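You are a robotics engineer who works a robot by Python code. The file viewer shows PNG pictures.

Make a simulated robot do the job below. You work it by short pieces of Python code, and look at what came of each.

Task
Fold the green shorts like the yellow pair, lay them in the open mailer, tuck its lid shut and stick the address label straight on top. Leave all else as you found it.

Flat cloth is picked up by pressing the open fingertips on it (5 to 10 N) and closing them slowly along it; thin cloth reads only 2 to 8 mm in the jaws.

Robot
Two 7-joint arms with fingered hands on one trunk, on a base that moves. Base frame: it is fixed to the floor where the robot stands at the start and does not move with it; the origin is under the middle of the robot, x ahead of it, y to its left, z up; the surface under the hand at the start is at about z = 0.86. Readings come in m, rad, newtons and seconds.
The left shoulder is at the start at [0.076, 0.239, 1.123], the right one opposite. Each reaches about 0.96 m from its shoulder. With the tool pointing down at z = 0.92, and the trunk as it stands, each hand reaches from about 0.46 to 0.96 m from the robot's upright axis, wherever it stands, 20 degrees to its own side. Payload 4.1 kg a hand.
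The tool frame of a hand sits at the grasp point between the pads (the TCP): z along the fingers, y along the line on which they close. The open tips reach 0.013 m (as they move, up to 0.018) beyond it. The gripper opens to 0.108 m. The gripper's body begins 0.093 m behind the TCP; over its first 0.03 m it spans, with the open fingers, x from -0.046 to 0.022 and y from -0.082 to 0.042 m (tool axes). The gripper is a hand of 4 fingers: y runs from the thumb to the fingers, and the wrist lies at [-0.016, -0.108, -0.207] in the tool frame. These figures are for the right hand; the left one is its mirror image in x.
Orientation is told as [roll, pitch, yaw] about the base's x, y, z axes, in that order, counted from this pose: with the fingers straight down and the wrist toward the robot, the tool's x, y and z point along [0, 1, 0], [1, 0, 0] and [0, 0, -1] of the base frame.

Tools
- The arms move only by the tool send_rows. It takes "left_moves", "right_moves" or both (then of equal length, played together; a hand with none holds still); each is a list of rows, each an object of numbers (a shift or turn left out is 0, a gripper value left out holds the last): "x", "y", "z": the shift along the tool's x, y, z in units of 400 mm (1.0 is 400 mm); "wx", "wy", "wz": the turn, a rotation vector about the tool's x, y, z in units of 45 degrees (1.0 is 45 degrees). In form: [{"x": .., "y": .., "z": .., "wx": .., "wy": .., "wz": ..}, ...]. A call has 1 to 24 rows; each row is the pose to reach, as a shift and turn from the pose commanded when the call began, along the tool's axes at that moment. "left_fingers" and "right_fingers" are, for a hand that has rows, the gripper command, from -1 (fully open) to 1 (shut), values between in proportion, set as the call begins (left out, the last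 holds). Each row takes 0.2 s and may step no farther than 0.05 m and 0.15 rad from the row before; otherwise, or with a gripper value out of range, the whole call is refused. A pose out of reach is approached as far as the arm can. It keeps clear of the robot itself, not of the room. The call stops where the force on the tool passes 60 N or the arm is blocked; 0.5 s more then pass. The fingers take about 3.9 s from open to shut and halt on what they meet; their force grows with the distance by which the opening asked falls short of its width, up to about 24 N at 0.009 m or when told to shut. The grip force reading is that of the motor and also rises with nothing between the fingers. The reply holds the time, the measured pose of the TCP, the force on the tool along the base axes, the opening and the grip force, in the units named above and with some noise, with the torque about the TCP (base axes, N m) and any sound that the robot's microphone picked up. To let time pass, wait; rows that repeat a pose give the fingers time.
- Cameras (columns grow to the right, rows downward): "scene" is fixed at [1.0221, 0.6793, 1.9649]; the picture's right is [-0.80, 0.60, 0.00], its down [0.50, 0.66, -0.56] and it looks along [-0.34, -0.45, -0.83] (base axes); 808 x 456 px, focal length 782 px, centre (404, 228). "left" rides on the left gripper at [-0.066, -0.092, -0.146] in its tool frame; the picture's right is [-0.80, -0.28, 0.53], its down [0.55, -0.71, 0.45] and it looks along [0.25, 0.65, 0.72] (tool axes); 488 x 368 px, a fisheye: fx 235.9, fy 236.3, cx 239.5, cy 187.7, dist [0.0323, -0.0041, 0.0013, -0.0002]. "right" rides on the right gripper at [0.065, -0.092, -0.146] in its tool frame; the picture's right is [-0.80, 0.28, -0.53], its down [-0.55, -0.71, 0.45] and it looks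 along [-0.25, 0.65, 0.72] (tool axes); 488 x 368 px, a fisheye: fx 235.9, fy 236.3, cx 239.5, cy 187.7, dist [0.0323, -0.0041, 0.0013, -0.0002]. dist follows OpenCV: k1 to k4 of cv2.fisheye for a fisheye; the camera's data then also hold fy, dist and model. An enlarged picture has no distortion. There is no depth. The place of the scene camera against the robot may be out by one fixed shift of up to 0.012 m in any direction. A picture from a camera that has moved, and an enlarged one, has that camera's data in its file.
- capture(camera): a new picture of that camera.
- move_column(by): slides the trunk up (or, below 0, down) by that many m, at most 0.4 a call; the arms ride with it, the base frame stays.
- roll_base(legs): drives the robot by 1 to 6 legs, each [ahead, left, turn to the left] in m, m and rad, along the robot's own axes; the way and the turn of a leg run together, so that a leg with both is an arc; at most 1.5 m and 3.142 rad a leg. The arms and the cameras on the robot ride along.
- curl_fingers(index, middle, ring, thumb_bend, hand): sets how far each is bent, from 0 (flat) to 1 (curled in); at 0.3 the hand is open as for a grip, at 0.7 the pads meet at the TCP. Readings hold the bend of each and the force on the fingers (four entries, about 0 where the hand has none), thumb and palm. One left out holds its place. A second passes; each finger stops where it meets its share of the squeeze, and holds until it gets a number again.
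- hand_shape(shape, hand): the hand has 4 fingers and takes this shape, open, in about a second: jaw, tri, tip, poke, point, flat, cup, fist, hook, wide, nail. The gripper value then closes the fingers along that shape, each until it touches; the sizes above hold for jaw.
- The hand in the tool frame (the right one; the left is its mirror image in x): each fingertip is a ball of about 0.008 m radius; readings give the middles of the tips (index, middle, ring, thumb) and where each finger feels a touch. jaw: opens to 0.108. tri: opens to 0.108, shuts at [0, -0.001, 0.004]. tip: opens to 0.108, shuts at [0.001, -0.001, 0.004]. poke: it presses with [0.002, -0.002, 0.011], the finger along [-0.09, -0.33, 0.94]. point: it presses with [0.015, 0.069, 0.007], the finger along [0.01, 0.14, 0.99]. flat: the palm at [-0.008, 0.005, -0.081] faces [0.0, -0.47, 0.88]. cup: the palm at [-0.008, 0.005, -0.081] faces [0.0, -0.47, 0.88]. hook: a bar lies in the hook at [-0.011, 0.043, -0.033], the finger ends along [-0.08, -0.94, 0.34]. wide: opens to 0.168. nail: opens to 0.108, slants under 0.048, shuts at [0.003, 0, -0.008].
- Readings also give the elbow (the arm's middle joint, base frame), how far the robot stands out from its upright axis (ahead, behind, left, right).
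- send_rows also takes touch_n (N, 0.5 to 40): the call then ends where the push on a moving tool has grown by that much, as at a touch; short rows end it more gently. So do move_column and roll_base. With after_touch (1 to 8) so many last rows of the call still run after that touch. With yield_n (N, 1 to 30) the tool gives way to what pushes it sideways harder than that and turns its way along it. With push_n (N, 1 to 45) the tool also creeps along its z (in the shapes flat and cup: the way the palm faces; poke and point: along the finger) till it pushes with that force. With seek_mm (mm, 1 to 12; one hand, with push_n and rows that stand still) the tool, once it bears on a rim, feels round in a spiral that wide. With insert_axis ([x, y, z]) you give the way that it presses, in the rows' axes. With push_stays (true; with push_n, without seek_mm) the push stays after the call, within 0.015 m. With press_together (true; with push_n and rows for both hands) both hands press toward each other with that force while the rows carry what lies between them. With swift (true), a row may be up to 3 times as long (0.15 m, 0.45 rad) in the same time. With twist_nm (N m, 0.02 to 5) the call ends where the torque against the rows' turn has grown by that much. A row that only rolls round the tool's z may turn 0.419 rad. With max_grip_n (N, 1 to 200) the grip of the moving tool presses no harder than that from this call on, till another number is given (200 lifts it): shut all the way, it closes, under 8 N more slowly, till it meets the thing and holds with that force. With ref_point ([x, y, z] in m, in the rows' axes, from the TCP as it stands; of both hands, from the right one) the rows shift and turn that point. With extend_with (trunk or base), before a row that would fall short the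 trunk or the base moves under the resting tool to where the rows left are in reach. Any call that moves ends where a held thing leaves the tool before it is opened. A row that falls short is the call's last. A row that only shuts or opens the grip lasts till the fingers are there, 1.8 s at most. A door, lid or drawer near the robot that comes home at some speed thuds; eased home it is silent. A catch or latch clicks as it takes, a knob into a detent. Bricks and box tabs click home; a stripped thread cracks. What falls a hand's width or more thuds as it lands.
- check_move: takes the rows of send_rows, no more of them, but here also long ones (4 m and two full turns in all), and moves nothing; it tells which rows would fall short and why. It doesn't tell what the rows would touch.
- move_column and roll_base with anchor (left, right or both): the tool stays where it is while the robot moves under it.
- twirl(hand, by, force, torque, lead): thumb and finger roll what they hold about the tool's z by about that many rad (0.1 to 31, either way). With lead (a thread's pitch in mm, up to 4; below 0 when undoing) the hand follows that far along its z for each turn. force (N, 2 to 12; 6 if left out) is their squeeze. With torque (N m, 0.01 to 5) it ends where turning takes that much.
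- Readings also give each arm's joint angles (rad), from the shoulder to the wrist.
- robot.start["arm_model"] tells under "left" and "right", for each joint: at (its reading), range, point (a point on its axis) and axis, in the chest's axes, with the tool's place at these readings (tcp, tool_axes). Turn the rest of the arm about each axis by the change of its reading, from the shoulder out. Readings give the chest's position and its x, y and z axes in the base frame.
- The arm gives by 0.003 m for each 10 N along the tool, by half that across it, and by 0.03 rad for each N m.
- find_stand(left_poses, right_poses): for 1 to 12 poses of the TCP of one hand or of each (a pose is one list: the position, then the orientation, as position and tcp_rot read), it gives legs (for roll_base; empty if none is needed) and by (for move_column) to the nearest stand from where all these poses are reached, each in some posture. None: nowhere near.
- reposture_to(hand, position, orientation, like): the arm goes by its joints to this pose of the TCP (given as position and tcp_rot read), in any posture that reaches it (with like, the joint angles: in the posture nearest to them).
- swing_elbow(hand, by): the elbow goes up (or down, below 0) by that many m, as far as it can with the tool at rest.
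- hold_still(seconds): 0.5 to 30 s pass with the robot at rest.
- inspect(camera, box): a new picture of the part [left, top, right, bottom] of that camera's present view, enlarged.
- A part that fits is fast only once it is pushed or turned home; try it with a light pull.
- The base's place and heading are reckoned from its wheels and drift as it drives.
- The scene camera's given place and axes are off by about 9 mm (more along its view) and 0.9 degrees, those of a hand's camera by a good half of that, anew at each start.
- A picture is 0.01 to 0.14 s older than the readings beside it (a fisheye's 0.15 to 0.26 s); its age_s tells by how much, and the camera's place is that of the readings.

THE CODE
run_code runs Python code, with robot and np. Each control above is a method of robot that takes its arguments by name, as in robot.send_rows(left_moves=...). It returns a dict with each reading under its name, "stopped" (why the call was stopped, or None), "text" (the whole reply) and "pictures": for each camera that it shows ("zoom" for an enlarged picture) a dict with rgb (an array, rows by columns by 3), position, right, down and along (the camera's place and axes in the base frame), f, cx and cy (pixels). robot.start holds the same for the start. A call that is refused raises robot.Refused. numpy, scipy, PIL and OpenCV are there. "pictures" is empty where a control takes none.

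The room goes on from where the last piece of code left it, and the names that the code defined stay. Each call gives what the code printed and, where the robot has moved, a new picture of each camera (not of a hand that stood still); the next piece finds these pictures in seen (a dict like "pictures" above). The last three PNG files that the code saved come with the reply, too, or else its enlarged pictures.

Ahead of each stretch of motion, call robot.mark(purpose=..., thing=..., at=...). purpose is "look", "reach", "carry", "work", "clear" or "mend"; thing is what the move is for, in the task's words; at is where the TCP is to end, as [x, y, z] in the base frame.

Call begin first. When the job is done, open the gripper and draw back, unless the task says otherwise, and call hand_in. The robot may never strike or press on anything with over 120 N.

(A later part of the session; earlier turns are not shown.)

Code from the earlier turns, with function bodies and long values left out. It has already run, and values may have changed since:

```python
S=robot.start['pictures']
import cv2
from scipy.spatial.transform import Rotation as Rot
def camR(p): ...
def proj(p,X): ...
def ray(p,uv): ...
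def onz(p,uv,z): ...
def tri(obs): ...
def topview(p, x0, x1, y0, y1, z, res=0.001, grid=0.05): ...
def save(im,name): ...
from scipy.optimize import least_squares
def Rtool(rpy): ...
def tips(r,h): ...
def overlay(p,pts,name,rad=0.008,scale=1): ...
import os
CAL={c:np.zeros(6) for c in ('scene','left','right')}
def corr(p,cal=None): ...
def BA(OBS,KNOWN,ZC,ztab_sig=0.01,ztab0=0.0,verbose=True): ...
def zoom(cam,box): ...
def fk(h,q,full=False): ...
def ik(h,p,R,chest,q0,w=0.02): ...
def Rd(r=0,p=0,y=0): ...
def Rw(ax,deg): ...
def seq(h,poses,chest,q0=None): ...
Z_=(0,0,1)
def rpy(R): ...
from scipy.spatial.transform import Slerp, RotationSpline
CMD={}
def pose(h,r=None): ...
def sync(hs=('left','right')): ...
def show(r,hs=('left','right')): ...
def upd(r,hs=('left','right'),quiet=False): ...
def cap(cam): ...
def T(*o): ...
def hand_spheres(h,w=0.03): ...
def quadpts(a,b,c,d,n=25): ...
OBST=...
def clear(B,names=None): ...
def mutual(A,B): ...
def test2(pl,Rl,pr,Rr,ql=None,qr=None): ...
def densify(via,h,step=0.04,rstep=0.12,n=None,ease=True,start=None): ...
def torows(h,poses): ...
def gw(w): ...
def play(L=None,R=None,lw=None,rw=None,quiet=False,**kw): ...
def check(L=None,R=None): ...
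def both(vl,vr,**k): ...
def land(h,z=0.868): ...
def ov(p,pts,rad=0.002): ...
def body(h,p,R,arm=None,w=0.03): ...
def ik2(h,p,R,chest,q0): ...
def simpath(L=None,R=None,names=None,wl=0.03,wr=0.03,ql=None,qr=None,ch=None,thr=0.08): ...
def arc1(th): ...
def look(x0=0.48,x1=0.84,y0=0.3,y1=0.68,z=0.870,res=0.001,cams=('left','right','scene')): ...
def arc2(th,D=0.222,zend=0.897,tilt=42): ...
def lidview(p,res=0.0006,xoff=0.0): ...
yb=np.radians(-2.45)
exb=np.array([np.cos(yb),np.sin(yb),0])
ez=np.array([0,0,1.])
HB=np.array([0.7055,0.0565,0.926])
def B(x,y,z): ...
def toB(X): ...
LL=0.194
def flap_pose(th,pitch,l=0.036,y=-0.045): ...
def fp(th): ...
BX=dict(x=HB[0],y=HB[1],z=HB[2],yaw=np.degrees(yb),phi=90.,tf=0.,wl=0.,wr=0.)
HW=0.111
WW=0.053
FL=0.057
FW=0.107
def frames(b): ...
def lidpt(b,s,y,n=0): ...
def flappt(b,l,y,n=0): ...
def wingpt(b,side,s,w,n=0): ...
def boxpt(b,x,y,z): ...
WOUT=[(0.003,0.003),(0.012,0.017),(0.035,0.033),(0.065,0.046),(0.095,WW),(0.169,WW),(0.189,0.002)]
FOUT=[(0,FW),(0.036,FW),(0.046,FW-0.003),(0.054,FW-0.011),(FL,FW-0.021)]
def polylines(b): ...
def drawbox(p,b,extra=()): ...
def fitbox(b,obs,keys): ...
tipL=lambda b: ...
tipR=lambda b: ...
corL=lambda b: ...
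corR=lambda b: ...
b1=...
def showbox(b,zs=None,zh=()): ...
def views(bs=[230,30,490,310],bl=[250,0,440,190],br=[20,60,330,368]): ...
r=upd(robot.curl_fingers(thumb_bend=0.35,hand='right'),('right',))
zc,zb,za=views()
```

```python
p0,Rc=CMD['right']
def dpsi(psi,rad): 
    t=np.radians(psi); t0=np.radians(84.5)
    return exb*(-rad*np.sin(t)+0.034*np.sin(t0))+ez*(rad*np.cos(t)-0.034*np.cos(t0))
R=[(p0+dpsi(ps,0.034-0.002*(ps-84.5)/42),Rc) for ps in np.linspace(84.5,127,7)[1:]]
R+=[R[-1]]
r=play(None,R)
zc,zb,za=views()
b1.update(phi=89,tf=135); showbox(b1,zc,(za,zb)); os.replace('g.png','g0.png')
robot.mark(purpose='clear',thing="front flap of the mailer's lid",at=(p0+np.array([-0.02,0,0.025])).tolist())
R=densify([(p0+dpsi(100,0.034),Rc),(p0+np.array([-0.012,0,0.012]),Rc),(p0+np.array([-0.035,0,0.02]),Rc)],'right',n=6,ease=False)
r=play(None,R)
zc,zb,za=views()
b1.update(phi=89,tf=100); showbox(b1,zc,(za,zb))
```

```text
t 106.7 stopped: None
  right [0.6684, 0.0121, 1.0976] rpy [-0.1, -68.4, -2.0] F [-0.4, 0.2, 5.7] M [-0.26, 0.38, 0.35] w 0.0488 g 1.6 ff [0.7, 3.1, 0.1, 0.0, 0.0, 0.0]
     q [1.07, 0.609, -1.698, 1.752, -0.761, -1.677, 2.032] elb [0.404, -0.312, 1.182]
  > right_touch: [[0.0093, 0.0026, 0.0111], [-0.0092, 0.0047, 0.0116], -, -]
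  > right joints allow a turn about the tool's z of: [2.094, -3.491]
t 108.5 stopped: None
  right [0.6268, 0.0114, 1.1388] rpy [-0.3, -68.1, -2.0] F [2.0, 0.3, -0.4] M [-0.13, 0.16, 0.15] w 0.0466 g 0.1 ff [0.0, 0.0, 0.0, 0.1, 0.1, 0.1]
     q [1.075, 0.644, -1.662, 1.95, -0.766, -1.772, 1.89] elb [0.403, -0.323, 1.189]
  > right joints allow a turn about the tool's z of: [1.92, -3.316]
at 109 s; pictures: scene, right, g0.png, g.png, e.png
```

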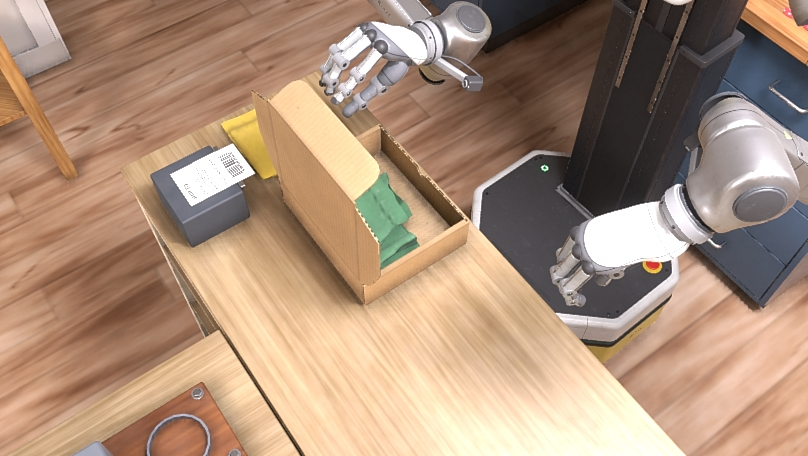

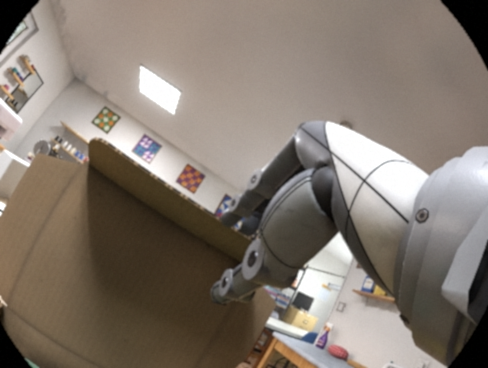

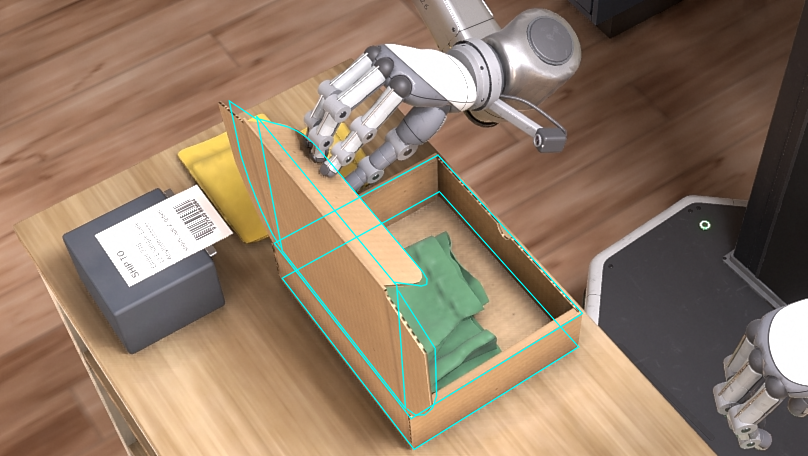

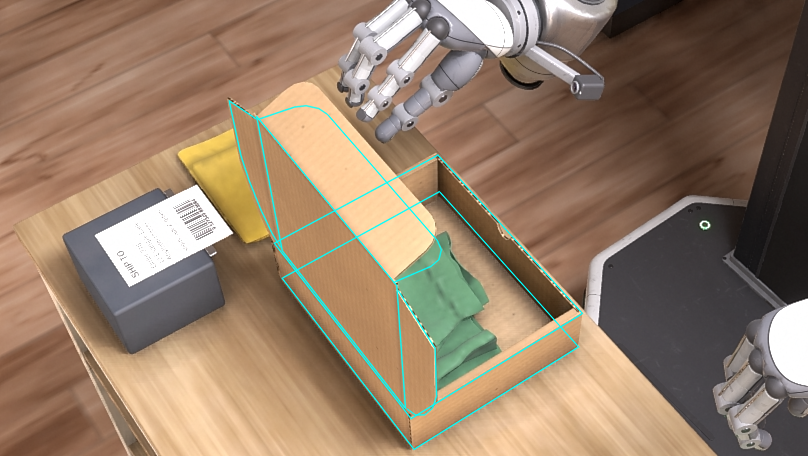

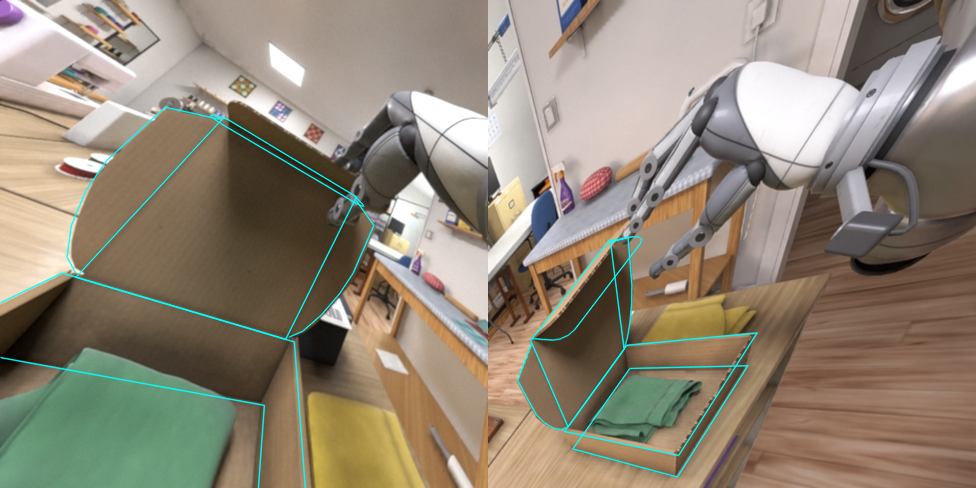

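```python
ftip=lambda y:(lambda b:flappt(b,FL,y))
for tf in (60,70):
    b1.update(phi=89,tf=tf); save(drawbox(zc,b1),'g%d.png'%tf)
BX.update(phi=89,tf=66)
def lidcloud(b):
    P_=[lidpt(b,s,y) for s in np.linspace(0,LL,14) for y in np.linspace(-HW,HW,16)]
    F_=[flappt(b,l,y) for l in np.linspace(0,FL,6) for y in np.linspace(-FW,FW,20)]
    W_=[wingpt(b,sd,s,w*np.interp(s,[a for a,_ in WOUT],[a for _,a in WOUT])) for sd in (1,-1) for s in np.linspace(0.003,0.189,20) for w in np.linspace(0,1,6)]
    return np.array(P_),np.array(F_),np.array(W_)
def setlid(b): OBST['lid'],OBST['flap'],OBST['wings']=lidcloud(b)
setlid(BX)
def Rside(sd,thh,inc=35,b=None):
    b=b or BX; Rb=Rw(Z_,b['yaw']); ex,ey=Rb[:,0],Rb[:,1]; i=np.radians(inc)
    z=-sd*ey*np.cos(i)-ez*np.sin(i); y=ex; return Rw(Z_,sd*thh)@np.column_stack([np.cross(y,z),y,z])
SP,WP=0.143,0.038
def wing_pose(sd,th,thh,b=None):
    c=dict(b or BX); c['wl']=c['wr']=th; Rr=Rside(sd,thh)
    return wingpt(c,sd,SP,WP)-Rr@np.array([0,-0.001,0.004]),Rr
sync()
G={}
for h,sd in (('left',1),('right',-1)):
    g=wing_pose(sd,0,6); G[h]=g
def pre(h,d): return (G[h][0]-G[h][1][:,2]*d,G[h][1])
pr_,pl_=pre('right',0.05),pre('left',0.05)
Rmid=Rot.from_matrix([CMD['right'][1],pr_[1]]); Rmid=Slerp([0,1],Rmid)(0.6).as_matrix()
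Lmid=Slerp([0,1],Rot.from_matrix([CMD['left'][1],pl_[1]]))(0.6).as_matrix()
L,R=both([((0.66,0.345,1.135),Lmid),pl_,G['left']],[((0.63,-0.14,1.13),Rmid),((0.685,-0.165,1.115),Rside(-1,12)),pr_,G['right']],step=0.03)
print(len(L)); nm=['lid','flap','wings','box','printer']
ql,qr=simpath(L,R,names=nm,wl=0.036,wr=0.036,thr=0.05); print(ql.round(2),qr.round(2)); check(L,R)
def thh_(th): return np.interp(th,[0,50,95],[6,60,70])
L2=[wing_pose(1,th,thh_(th)) for th in np.linspace(0,95,14)[1:]]; R2=[wing_pose(-1,th,thh_(th)) for th in np.linspace(0,95,14)[1:]]
ql,qr=simpath(L2,R2,names=['lid','flap','box','printer'],wl=0.003,wr=0.003,ql=ql,qr=qr,thr=0.05); print(ql.round(2),qr.round(2))
def poke_pose(sd,phi,thh,s=0.150,w=0.033,th=95,inc=35,b=None):
    c=dict(b or BX); c['wl']=c['wr']=th; c['phi']=phi; Rr=Rside(sd,thh,inc,b)
    return wingpt(c,sd,s,w,-0.009)-Rr@np.array([-sd*0.0095,0.006,0.005]),Rr
phs=np.linspace(89,24,14)[1:]
for k,ph in enumerate(phs):
    thh=np.interp(ph,[24,55,89],[0,0,70]); c=dict(BX); c.update(phi=ph,wl=95,wr=95); setlid(c)
    print(round(ph),end=' '); ql,qr=simpath([poke_pose(1,ph,thh)],[poke_pose(-1,ph,thh)],names=['lid','flap','box'],wl=0.003,wr=0.003,ql=ql,qr=qr,thr=0.03)
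setlid(BX)
```

```text
18
{'Lmg': (0.36, 3, 0), 'Rmg': (0.28, 6, 12), 'err': (-0.0, 0), 'Llid': (0.036, 'ttip', 17), 'Lwings': (0.017, 'ftip', 17), 'Rlid': (0.036, 'ttip', 17), 'Rflap': (0.007, 'ftip', 2), 'Rwings': (0.017, 'ftip', 17)}
[ 0.51  0.46 -0.18  1.77  0.94 -1.08  0.88] [ 1.02  1.13 -1.45  1.72 -0.05 -0.14  2.66]
every row is in reach
left fingertips at the last pose, as now bent (base frame): [[0.729, 0.202, 1.076], [0.728, 0.213, 1.061], [0.727, 0.225, 1.049], [0.691, 0.206, 1.069]]
right fingertips at the last pose, as now bent (base frame): [[0.703, -0.087, 1.075], [0.702, -0.099, 1.06], [0.699, -0.111, 1.047], [0.642, -0.089, 1.063]]
{'mut': (-0.028, 'fore', 'wrist', 12), 'Lmg': (0.23, 1, 12), 'Rmg': (0.06, 6, 11), 'err': (-0.0, 0), 'Llid': (0.022, 'ftip', 12), 'Lflap': (0.039, 'fin', 12), 'Rlid': (0.022, 'ftip', 12), 'Rflap': (0.039, 'fin', 12)}
[ 0.34 -0.17 -0.36  1.83 -0.76 -1.35  1.83] [ 0.91  0.62 -1.29  2.   -0.03 -1.9   2.94]
84 {'Lmg': (0.29, 1, 0), 'Rmg': (0.08, 6, 0), 'err': (-0.0, 0), 'Llid': (0.026, 'ftip', 0), 'Rlid': (0.026, 'ftip', 0)}
79 {'Lmg': (0.38, 1, 0), 'Rmg': (0.09, 6, 0), 'err': (-0.0, 0), 'Llid': (0.026, 'ftip', 0), 'Rlid': (0.026, 'ftip', 0)}
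74 {'Lmg': (0.38, 3, 0), 'Rmg': (0.11, 6, 0), 'err': (-0.0, 0), 'Llid': (0.025, 'ftip', 0), 'Rlid': (0.025, 'ftip', 0)}
69 {'Lmg': (0.36, 3, 0), 'Rmg': (0.13, 6, 0), 'err': (-0.0, 0), 'Llid': (0.024, 'ftip', 0), 'Rlid': (0.024, 'ftip', 0)}
64 {'Lmg': (0.36, 3, 0), 'Rmg': (0.15, 6, 0), 'err': (-0.0, 0), 'Llid': (0.023, 'fin', 0), 'Rlid': (0.023, 'fin', 0)}
59 {'Lmg': (0.4, 3, 0), 'Rmg': (0.16, 6, 0), 'err': (-0.0, 0), 'Llid': (0.019, 'fin', 0), 'Rlid': (0.019, 'fin', 0)}
54 {'Lmg': (0.45, 3, 0), 'Rmg': (0.17, 6, 0), 'err': (-0.0, 0), 'Llid': (0.016, 'fin', 0), 'Rlid': (0.016, 'fin', 0)}
49 {'Lmg': (0.44, 3, 0), 'Rmg': (0.17, 6, 0), 'err': (-0.0, 0), 'Llid': (0.016, 'fin', 0), 'Rlid': (0.016, 'fin', 0)}
44 {'Lmg': (0.44, 3, 0), 'Rmg': (0.17, 6, 0), 'err': (-0.0, 0), 'Llid': (0.016, 'fin', 0), 'Rlid': (0.016, 'fin', 0)}
39 {'Lmg': (0.44, 3, 0), 'Rmg': (0.17, 6, 0), 'err': (-0.0, 0), 'Llid': (0.016, 'fin', 0), 'Rlid': (0.016, 'fin', 0)}
34 {'Lmg': (0.44, 3, 0), 'Rmg': (0.18, 6, 0), 'err': (-0.0, 0), 'Llid': (0.016, 'fin', 0), 'Lbox': (0.022, 'ftip', 0), 'Rlid': (0.016, 'fin', 0), 'Rbox': (0.022, 'ftip', 0)}
29 {'Lmg': (0.46, 3, 0), 'Rmg': (0.18, 6, 0), 'err': (-0.0, 0), 'Llid': (0.017, 'fin', 0), 'Lbox': (0.012, 'ftip', 0), 'Rlid': (0.017, 'fin', 0), 'Rbox': (0.012, 'ftip', 0)}
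24 {'Lmg': (0.47, 3, 0), 'Rmg': (0.18, 6, 0), 'err': (-0.0, 0), 'Llid': (0.017, 'fin', 0), 'Lbox': (0.006, 'ftip', 0), 'Rlid': (0.017, 'fin', 0), 'Rbox': (0.006, 'ftip', 0)}
at 109 s; pictures: scene, g60.png, g70.png
```

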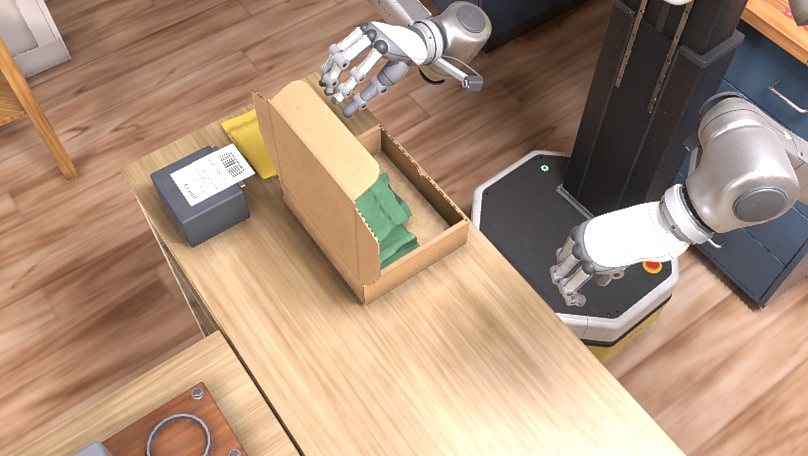

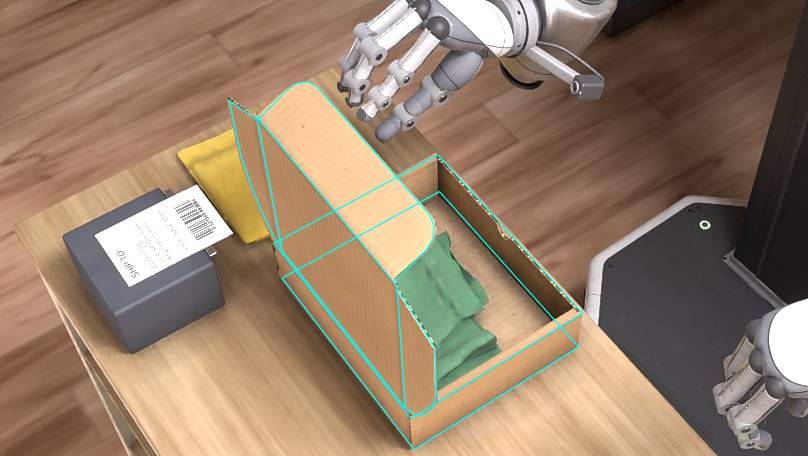

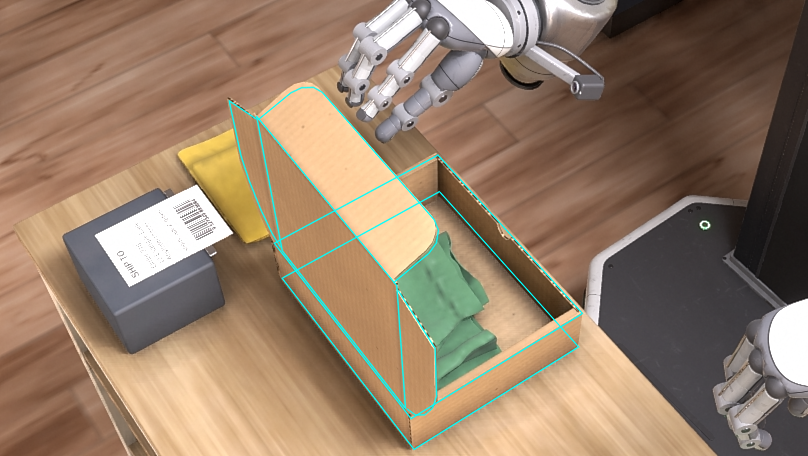

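```python
BX.update(tf=60); setlid(BX)
L,R=both([((0.66,0.345,1.135),Lmid),pl_,G['left']],[((0.615,-0.06,1.135),Slerp([0,1],Rot.from_matrix([CMD['right'][1],pr_[1]]))(0.3).as_matrix()),((0.645,-0.155,1.125),Slerp([0,1],Rot.from_matrix([CMD['right'][1],pr_[1]]))(0.75).as_matrix()),((0.69,-0.165,1.112),Rside(-1,9)),pr_,G['right']],step=0.03)
print(len(L)); ql,qr=simpath(L,R,names=nm,wl=0.04,wr=0.04,thr=0.05); print(ql.round(2),qr.round(2))
def thh_(th): return np.interp(th,[0,35,75],[6,44,53])
L2=[wing_pose(1,th,thh_(th)) for th in np.linspace(0,75,12)[1:]]; R2=[wing_pose(-1,th,thh_(th)) for th in np.linspace(0,75,12)[1:]]
ql2,qr2=simpath(L2,R2,names=['lid','flap','box','printer'],wl=0.003,wr=0.003,ql=ql,qr=qr,thr=0.05); print(ql2.round(2),qr2.round(2))
L3=[poke_pose(1,ph,t) for ph,t in ((89,45),(75,25),(60,8),(40,5),(24,5))]; R3=[poke_pose(-1,ph,t) for ph,t in ((89,45),(75,25),(60,8),(40,5),(24,5))]
idx=list(range(1,len(L),2))+[len(L)-1]
check([L[i] for i in idx]+L2[::2]+L3,[R[i] for i in idx]+R2[::2]+R3)
```

```text
18
{'Lmg': (0.36, 3, 0), 'Rmg': (0.27, 5, 0), 'err': (-0.0, 0), 'Llid': (0.037, 'ttip', 17), 'Lwings': (0.019, 'ttip', 16), 'Rlid': (0.037, 'ttip', 17), 'Rflap': (0.007, 'ftip', 2), 'Rwings': (0.019, 'ftip', 16)}
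[ 0.51  0.46 -0.18  1.77  0.94 -1.08  0.88] [ 1.02  1.13 -1.44  1.73 -0.02 -0.15  2.62]
{'Lmg': (0.38, 1, 10), 'Rmg': (0.12, 6, 10), 'err': (-0.0, 0), 'Llid': (0.022, 'ftip', 10), 'Lflap': (0.046, 'fin', 10), 'Rlid': (0.022, 'ftip', 10), 'Rflap': (0.046, 'fin', 10)}
[ 0.32 -0.03 -0.31  1.97 -0.37 -1.27  1.59] [ 0.91  0.84 -1.34  2.1  -0.04 -1.52  2.88]
every row is in reach
left fingertips at the last pose, as now bent (base frame): [[0.572, 0.182, 0.956], [0.572, 0.193, 0.941], [0.571, 0.205, 0.928], [0.535, 0.187, 0.948]]
right fingertips at the last pose, as now bent (base frame): [[0.548, -0.053, 0.955], [0.547, -0.066, 0.941], [0.545, -0.077, 0.927], [0.487, -0.056, 0.943]]
at 109 s; pictures: scene
```

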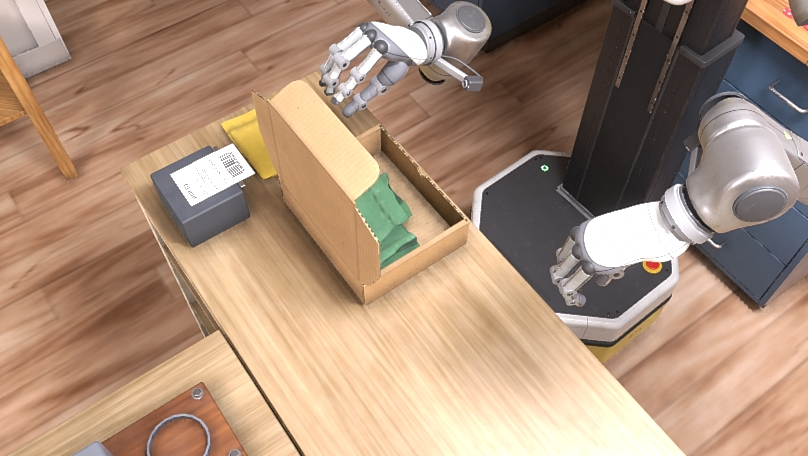

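```python
SL=Slerp([0,1],Rot.from_matrix([CMD['right'][1],pr_[1]]))
L,R=both([((0.66,0.345,1.135),Lmid),pl_,G['left']],[((0.605,-0.06,1.135),SL(0.3).as_matrix()),((0.645,-0.155,1.125),SL(0.75).as_matrix()),((0.69,-0.165,1.112),Rside(-1,9)),pr_,G['right']],step=0.03)
simpath(L,R,names=nm,wl=0.04,wr=0.04,thr=0.05)
robot.mark(purpose='reach',thing="side flaps of the mailer's lid",at=G['right'][0].tolist())
r=play(L,R,lw=0.034,rw=0.034)
for h in ('left','right'): print(h,[toB(t).round(4).tolist() for t in tips(r,h)])
zc,zb,za=views(bs=[200,20,500,330],bl=[170,80,460,368],br=[30,80,320,368]); showbox(BX,zc,(zb,za))
```

```text
{'Lmg': (0.36, 3, 0), 'Rmg': (0.26, 3, 6), 'err': (-0.0, 0), 'Llid': (0.037, 'ttip', 17), 'Lwings': (0.019, 'ttip', 16), 'Rlid': (0.037, 'ttip', 17), 'Rflap': (0.011, 'ftip', 0), 'Rwings': (0.019, 'ftip', 16)}
t 113.2 stopped: None
  left [0.7107, 0.209, 1.0715] rpy [-55.0, 0.0, 3.4] F [-1.5, 0.0, 0.8] M [0.41, 0.05, 0.33] w 0.0323 g 0.0 ff [0.0, 0.1, 0.0, 0.0, 0.0, 0.0]
     q [0.515, 0.471, -0.187, 1.782, 0.942, -1.073, 0.892] elb [0.281, 0.448, 1.04]
  right [0.6964, -0.096, 1.0696] rpy [55.0, 0.1, -8.7] F [1.3, 0.8, -2.0] M [0.24, -0.07, 0.38] w 0.0356 g 0.1 ff [0.0, 0.1, 0.0, 0.0, 0.0, 0.0]
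     q [0.991, 1.141, -1.41, 1.761, 0.033, -0.183, 2.56] elb [0.313, -0.472, 1.266]
  > left joints allow a turn about the tool's z of: [1.92, -2.793]
  > right joints allow a turn about the tool's z of: [2.967, -2.443]
left [[0.0241, 0.1464, 0.1511], [0.0236, 0.1577, 0.1353], [0.022, 0.169, 0.1229], [-0.0259, 0.149, 0.1427]]
right [[0.0231, -0.1473, 0.1487], [0.0224, -0.1577, 0.133], [0.0205, -0.1717, 0.1201], [-0.0281, -0.1485, 0.1403]]
at 113 s; pictures: scene, right, left, g.png, e.png
```

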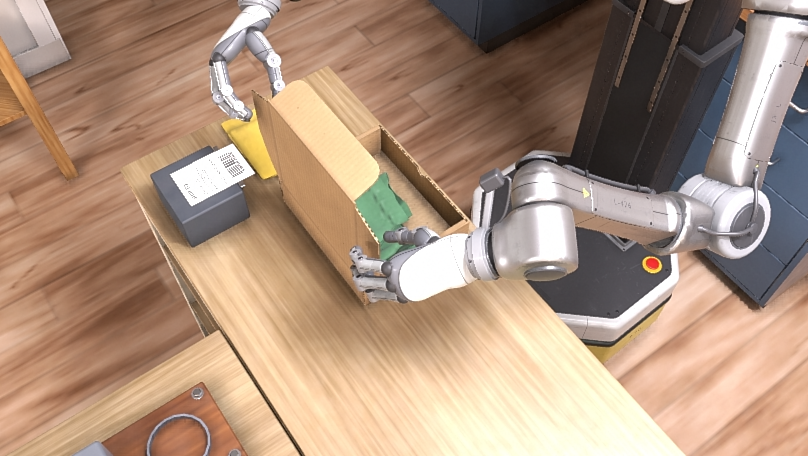

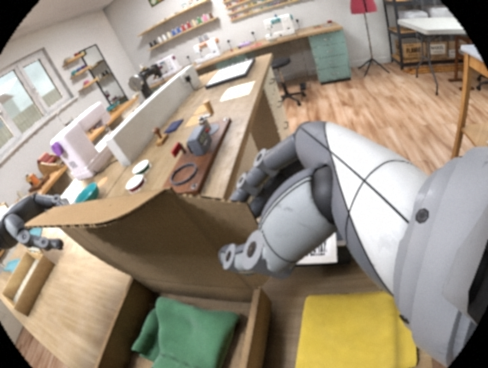

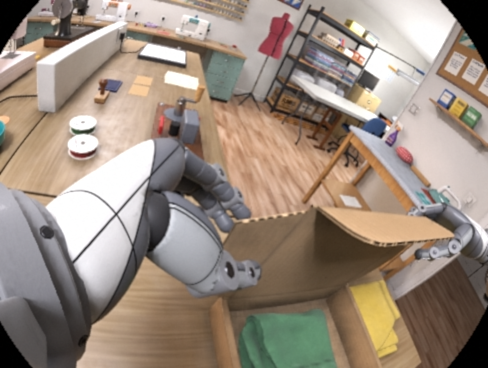

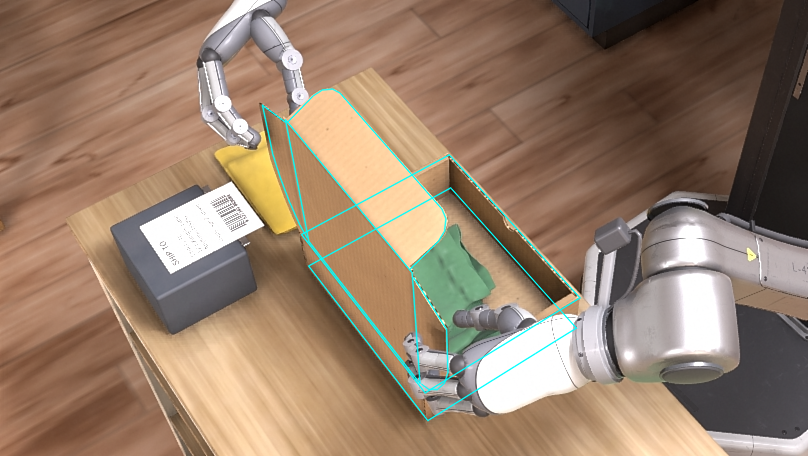

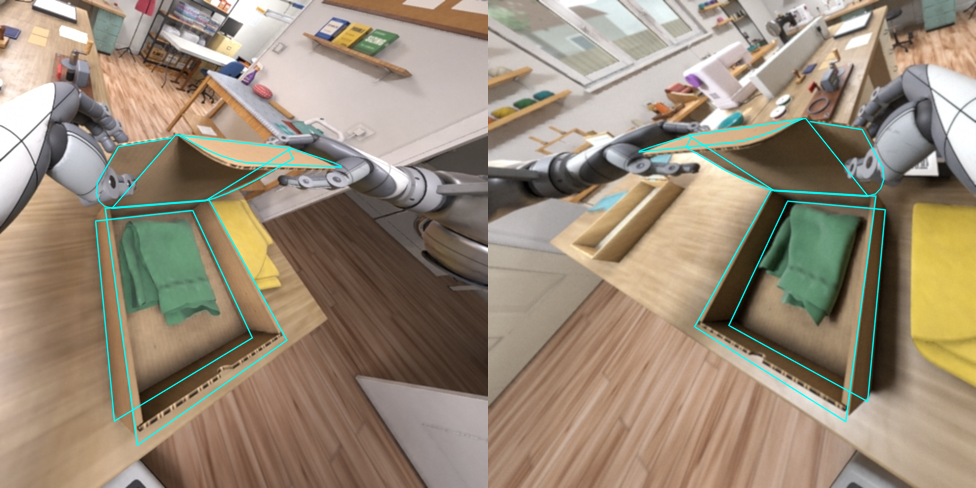

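```python
def boxtop(p,b,z=0.0,res=0.0005,x0=-0.23,x1=0.03,yr=0.145,grid=0.02):
    o,ex,ey,es,en=frames(b); xs=np.arange(x1,x0,-res); ys=np.arange(yr,-yr,-res); XX,YY=np.meshgrid(xs,ys,indexing='ij')
    X=o+XX[...,None]*ex+YY[...,None]*ey+z*ez
    uv=proj(corr(p),X).astype(np.float32); im=cv2.remap(np.ascontiguousarray(p['rgb']),uv[...,0],uv[...,1],cv2.INTER_CUBIC).copy(); o_=im.copy()
    for x in np.arange(np.ceil(x0/grid)*grid,x1,grid):
        r_=int(round((x1-x)/res)); cv2.line(o_,(0,r_),(im.shape[1],r_),(0,0,255),1); cv2.putText(im,'%d'%round(x*100),(0,r_-2),0,0.35,(255,0,0),1)
    for y in np.arange(np.ceil(-yr/grid)*grid,yr,grid):
        c=int(round((yr-y)/res)); cv2.line(o_,(c,0),(c,im.shape[0]),(0,0,255),1); cv2.putText(im,'%d'%round(y*100),(c+1,11),0,0.35,(255,0,0),1)
    return cv2.addWeighted(o_,0.25,im,0.75,0)
save(np.hstack([boxtop(z,BX,-0.001) for z in (zb,za,zc)]),'e.png')
```

```text
at 113 s; pictures: e.png
```

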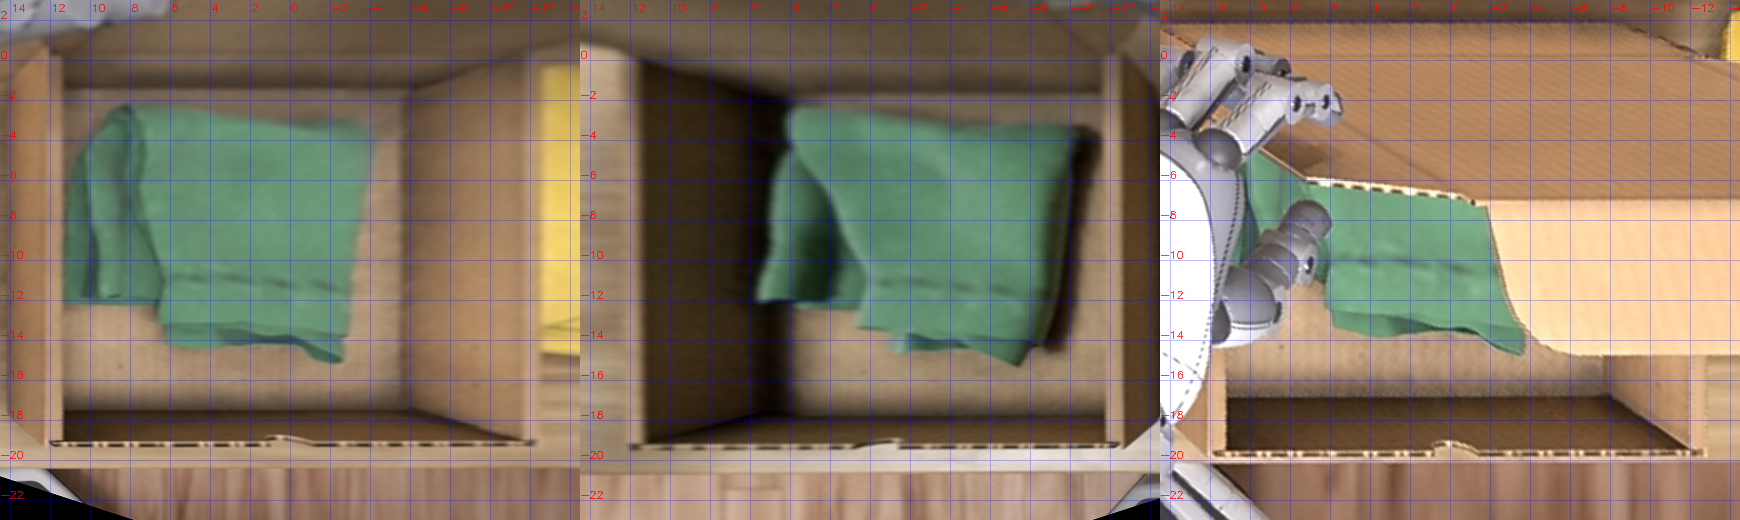

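```python
CAL['scene'][:3]+=camR(S['scene'])@np.array([0.004,-0.0005,0])
BX.update(x=BX['x']+0.003,y=BX['y']-0.001); HB=np.array([BX['x'],BX['y'],BX['z']])
robot.mark(purpose='work',thing="fold the side flaps of the mailer's lid in",at=wing_pose(-1,75,53)[0].tolist())
r=play([wing_pose(1,0,6)]*7,[wing_pose(-1,0,6)]*7,lw=0,rw=0,max_grip_n=14)
ths=np.linspace(0,75,12)[1:]
L2=[wing_pose(1,th,thh_(th)) for th in ths]; R2=[wing_pose(-1,th,thh_(th)) for th in ths]
r=play(L2[:5],R2[:5])
for h in ('left','right'): print(h,[toB(t).round(4).tolist() for t in tips(r,h)])
b1=dict(BX,wl=34,wr=34)
zc,zb,za=views(bs=[200,20,500,330],bl=[170,80,460,368],br=[30,80,320,368]); showbox(b1,zc,(zb,za))
```

```text
t 115.8 stopped: None
  left [0.7138, 0.2079, 1.071] rpy [-54.9, 0.0, 3.4] F [-1.4, -1.1, 1.2] M [0.4, 0.18, 0.28] w 0.0 g 13.9 ff [7.4, 2.8, 1.9, 0.1, 12.1, 0.1]
     q [0.522, 0.468, -0.19, 1.772, 0.942, -1.07, 0.888] elb [0.283, 0.447, 1.041]
  right [0.6999, -0.0961, 1.0696] rpy [55.0, 0.1, -8.7] F [0.1, 1.7, -0.4] M [0.02, 0.07, 0.12] w 0.0 g 13.5 ff [6.3, 5.1, 0.3, 0.0, 11.5, 0.0]
     q [0.997, 1.136, -1.414, 1.749, 0.038, -0.176, 2.559] elb [0.315, -0.471, 1.266]
  > left_touch: [[-0.0093, -0.0016, 0.0039], [0.0115, -0.0001, 0.0029], [0.0253, 0.0011, 0.0047], [-0.0008, -0.0026, 0.0026]]
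  > right_touch: [[0.0083, -0.0022, 0.0041], [-0.0101, -0.0007, 0.0039], [-0.027, 0.0014, 0.0005], [0.0011, -0.0045, 0.0034]]
  > left joints allow a turn about the tool's z of: [1.92, -2.618]
  > right joints allow a turn about the tool's z of: [2.967, -2.269]
t 117.3 stopped: None
  left [0.6897, 0.2057, 1.0712] rpy [-54.6, -0.6, 40.6] F [0.4, 6.7, -0.8] M [0.34, 0.11, 0.08] w 0.0 g 14.1 ff [6.8, 4.6, 10.2, 0.0, 11.4, 0.0]
     q [0.363, 0.195, -0.307, 1.988, -0.061, -1.211, 1.548] elb [0.228, 0.354, 0.978]
  right [0.6758, -0.0916, 1.0702] rpy [54.9, 0.1, -45.7] F [0.1, -6.7, -0.5] M [-0.15, 0.13, 0.45] w 0.0007 g 14.2 ff [5.4, 6.8, 3.3, 0.0, 12.3, 0.0]
     q [0.75, 0.92, -1.134, 2.07, -0.047, -1.218, 2.653] elb [0.307, -0.435, 1.164]
  > left_touch: [[-0.0093, -0.0009, 0.0027], [0.0112, 0.0032, 0.003], [0.0253, 0.0039, 0.005], [-0.0027, -0.0037, 0.0041]]
  > right_touch: [[0.0083, -0.0022, 0.0019], [-0.0103, 0.0011, 0.0043], [-0.0279, 0.004, 0.0001], [0.0017, -0.0039, 0.0042]]
  > left joints allow a turn about the tool's z of: [6.283, -1.047]
  > right joints allow a turn about the tool's z of: [1.396, -1.047]
left [[-0.0166, 0.1448, 0.1507], [-0.021, 0.1565, 0.1333], [-0.0308, 0.165, 0.123], [-0.0302, 0.1412, 0.1445]]
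right [[-0.0178, -0.1458, 0.1494], [-0.0229, -0.1544, 0.1335], [-0.0315, -0.166, 0.1203], [-0.0324, -0.1398, 0.1437]]
at 117 s; pictures: scene, right, left, g.png, e.png
```

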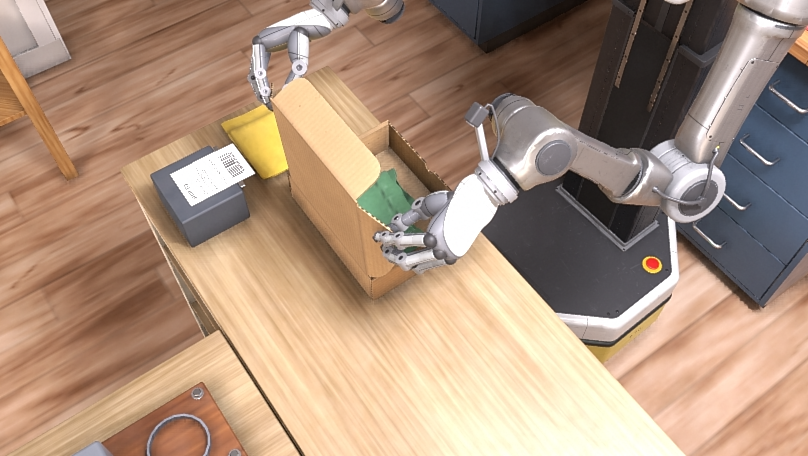

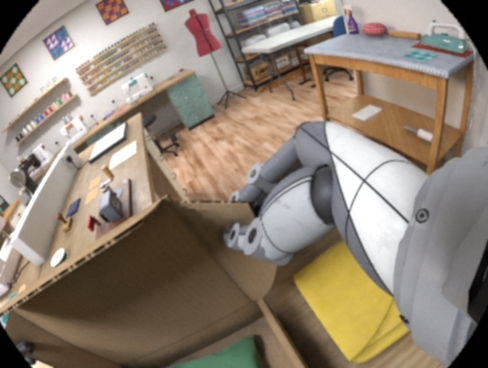

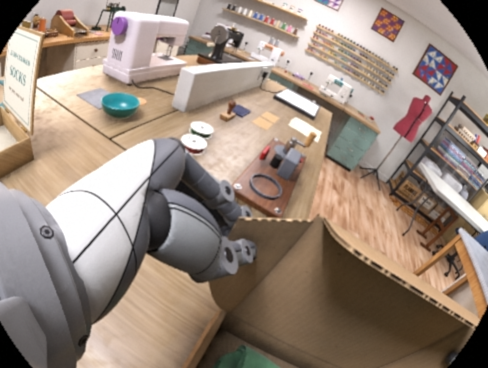

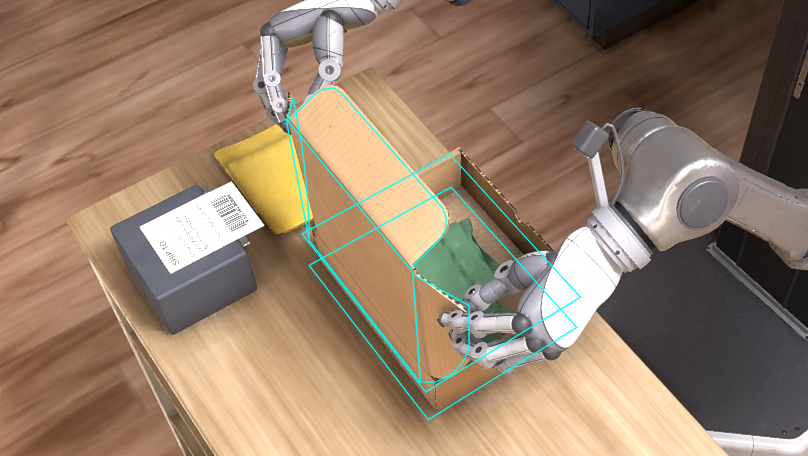

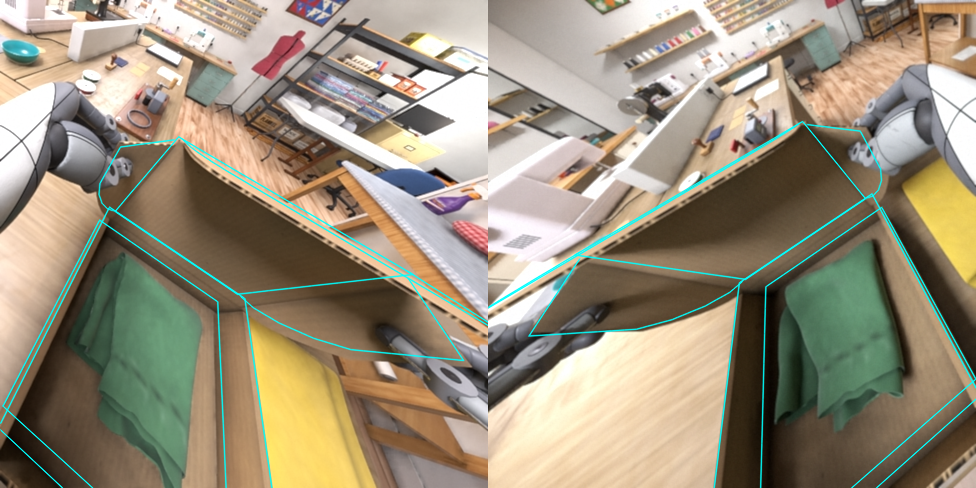

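```python
FRt=lambda b:boxpt(b,-0.197,-0.122,-0.001); FLt=lambda b:boxpt(b,-0.197,0.122,-0.001); BLb=lambda b:boxpt(b,0.0015,0.122,-0.0615); BRb=lambda b:boxpt(b,0.0015,-0.122,-0.0615); BLt=lambda b:boxpt(b,0.0015,0.122,-0.001);BRt=lambda b:boxpt(b,0.0015,-0.122,-0.001);FLb=lambda b:boxpt(b,-0.197,0.122,-0.0615)
zq=zoom('scene',[260,90,480,310]); save(drawbox(zq,b1),'g.png'); save(zq['rgb'],'e.png')
```

```text
at 117 s; pictures: g.png, e.png
```

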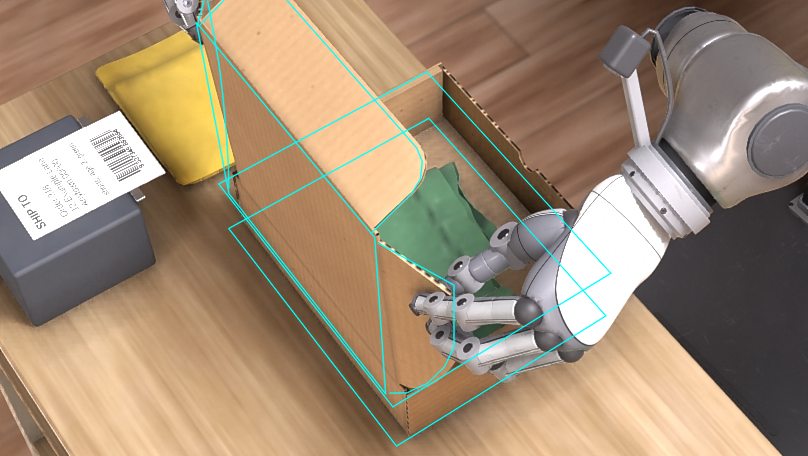

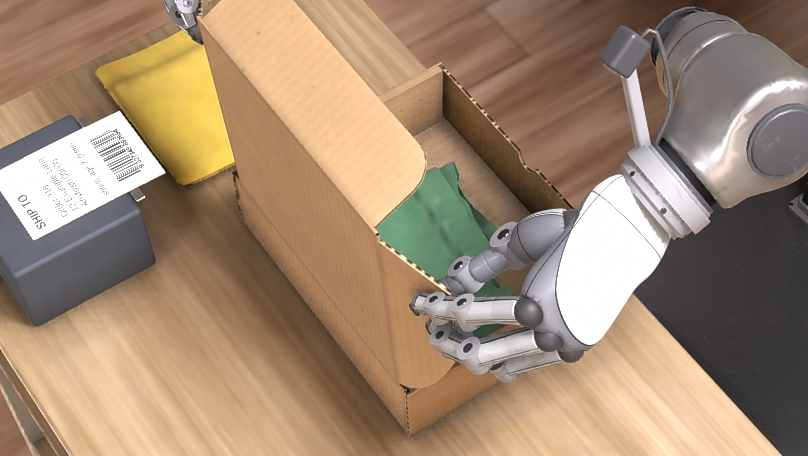

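```python
b2=fitbox(b1,[(zq,(442,64),FRt),(zq,(409,433),BLb),(zq,(407,390),BLt),(zq,(234,172),BRt),(zq,(376,231),corL),(zq,(450,290),tipL),(zq,(199,18),corR)],['x','y','z','yaw','phi','wl'])
b3=fitbox(b1,[(zq,(442,64),FRt),(zq,(409,433),BLb),(zq,(407,390),BLt),(zq,(234,172),BRt),(zq,(376,231),corL),(zq,(450,290),tipL),(zq,(199,18),corR)],['x','y','yaw','phi','wl'])
showbox(b2,zq,(zb,za))
```

```text
{'x': 0.6939, 'y': 0.0544, 'z': 0.9291, 'yaw': -2.6976, 'phi': 92.3602, 'wl': 21.9417} res mm [1.2 0.9 1.7 0.9 0.3 0.8 0.6]
{'x': 0.6928, 'y': 0.0526, 'yaw': -2.6952, 'phi': 92.3483, 'wl': 21.9621} res mm [1.  1.3 1.4 1.2 0.3 1.  1. ]
at 117 s; pictures: g.png, e.png
```

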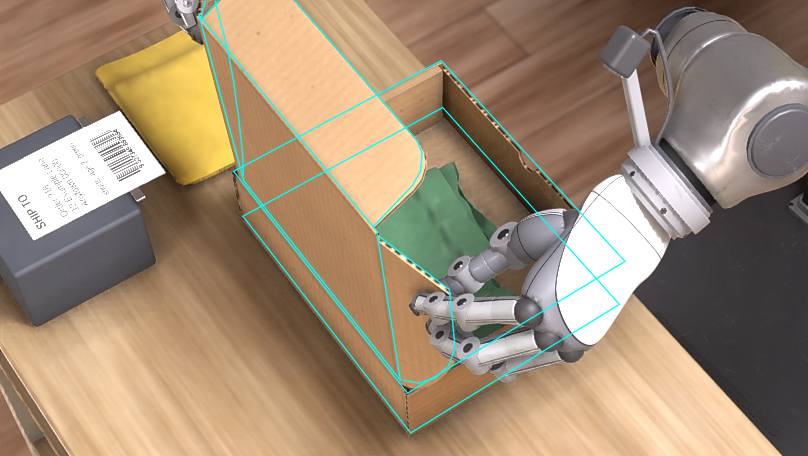

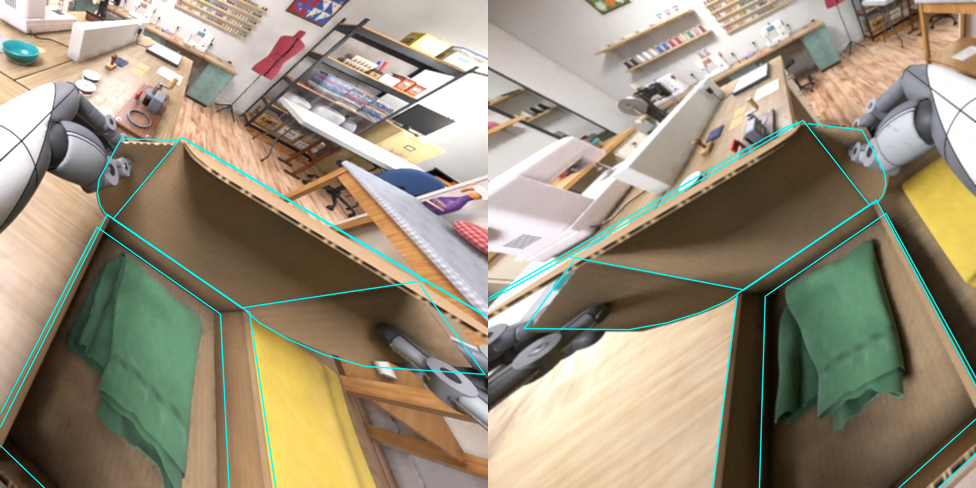

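```python
def lower(ps,dz): return [(p-ez*dz*min(1,(i+1)/3),Rr) for i,(p,Rr) in enumerate(ps)]
r=play(lower(L2[5:],0.0045),lower(R2[5:],0.0045))
for h in ('left','right'): print(h,[toB(t).round(4).tolist() for t in tips(r,h)])
b1=dict(b3,wl=68,wr=68,phi=92)
zc,zb,za=views(bs=[250,70,490,310],bl=[170,80,488,368],br=[0,80,320,368]); showbox(b1,zc,(zb,za))
```

```text
t 119.1 stopped: None
  left [0.6707, 0.1858, 1.0699] rpy [-55.3, -0.4, 51.1] F [-0.3, 7.6, 7.1] M [0.3, 0.63, 0.53] w 0.0011 g 14.1 ff [16.0, 3.4, 0.1, 0.1, 11.5, 0.0]
     q [0.374, 0.229, -0.497, 1.991, -0.311, -1.325, 1.878] elb [0.23, 0.361, 0.979]
  right [0.66, -0.0705, 1.0693] rpy [55.4, 0.0, -56.2] F [0.2, -10.5, 6.4] M [0.04, 0.01, 0.23] w 0.0 g 14.2 ff [14.8, 6.9, 0.1, 0.0, 12.2, 0.0]
     q [0.674, 0.707, -1.042, 2.07, -0.157, -1.522, 2.602] elb [0.311, -0.379, 1.1]
  > left_touch: [[-0.0104, 0.0018, 0.0053], [0.0089, -0.0002, 0.0041], -, [-0.0013, -0.001, 0.0003]]
  > right_touch: [[0.0097, 0.0022, 0.0052], [-0.0069, 0.0006, 0.0079], -, [-0.0001, -0.004, 0.001]]
  > left joints allow a turn about the tool's z of: [6.283, -1.047]
  > right joints allow a turn about the tool's z of: [1.047, -4.189]
left [[-0.0312, 0.1291, 0.1488], [-0.0418, 0.1359, 0.1338], [-0.0529, 0.143, 0.1222], [-0.0464, 0.1204, 0.1428]]
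right [[-0.0321, -0.1282, 0.1473], [-0.0428, -0.1325, 0.1331], [-0.0528, -0.1424, 0.1217], [-0.0462, -0.118, 0.1424]]
at 119 s; pictures: scene, right, left, g.png, e.png
```

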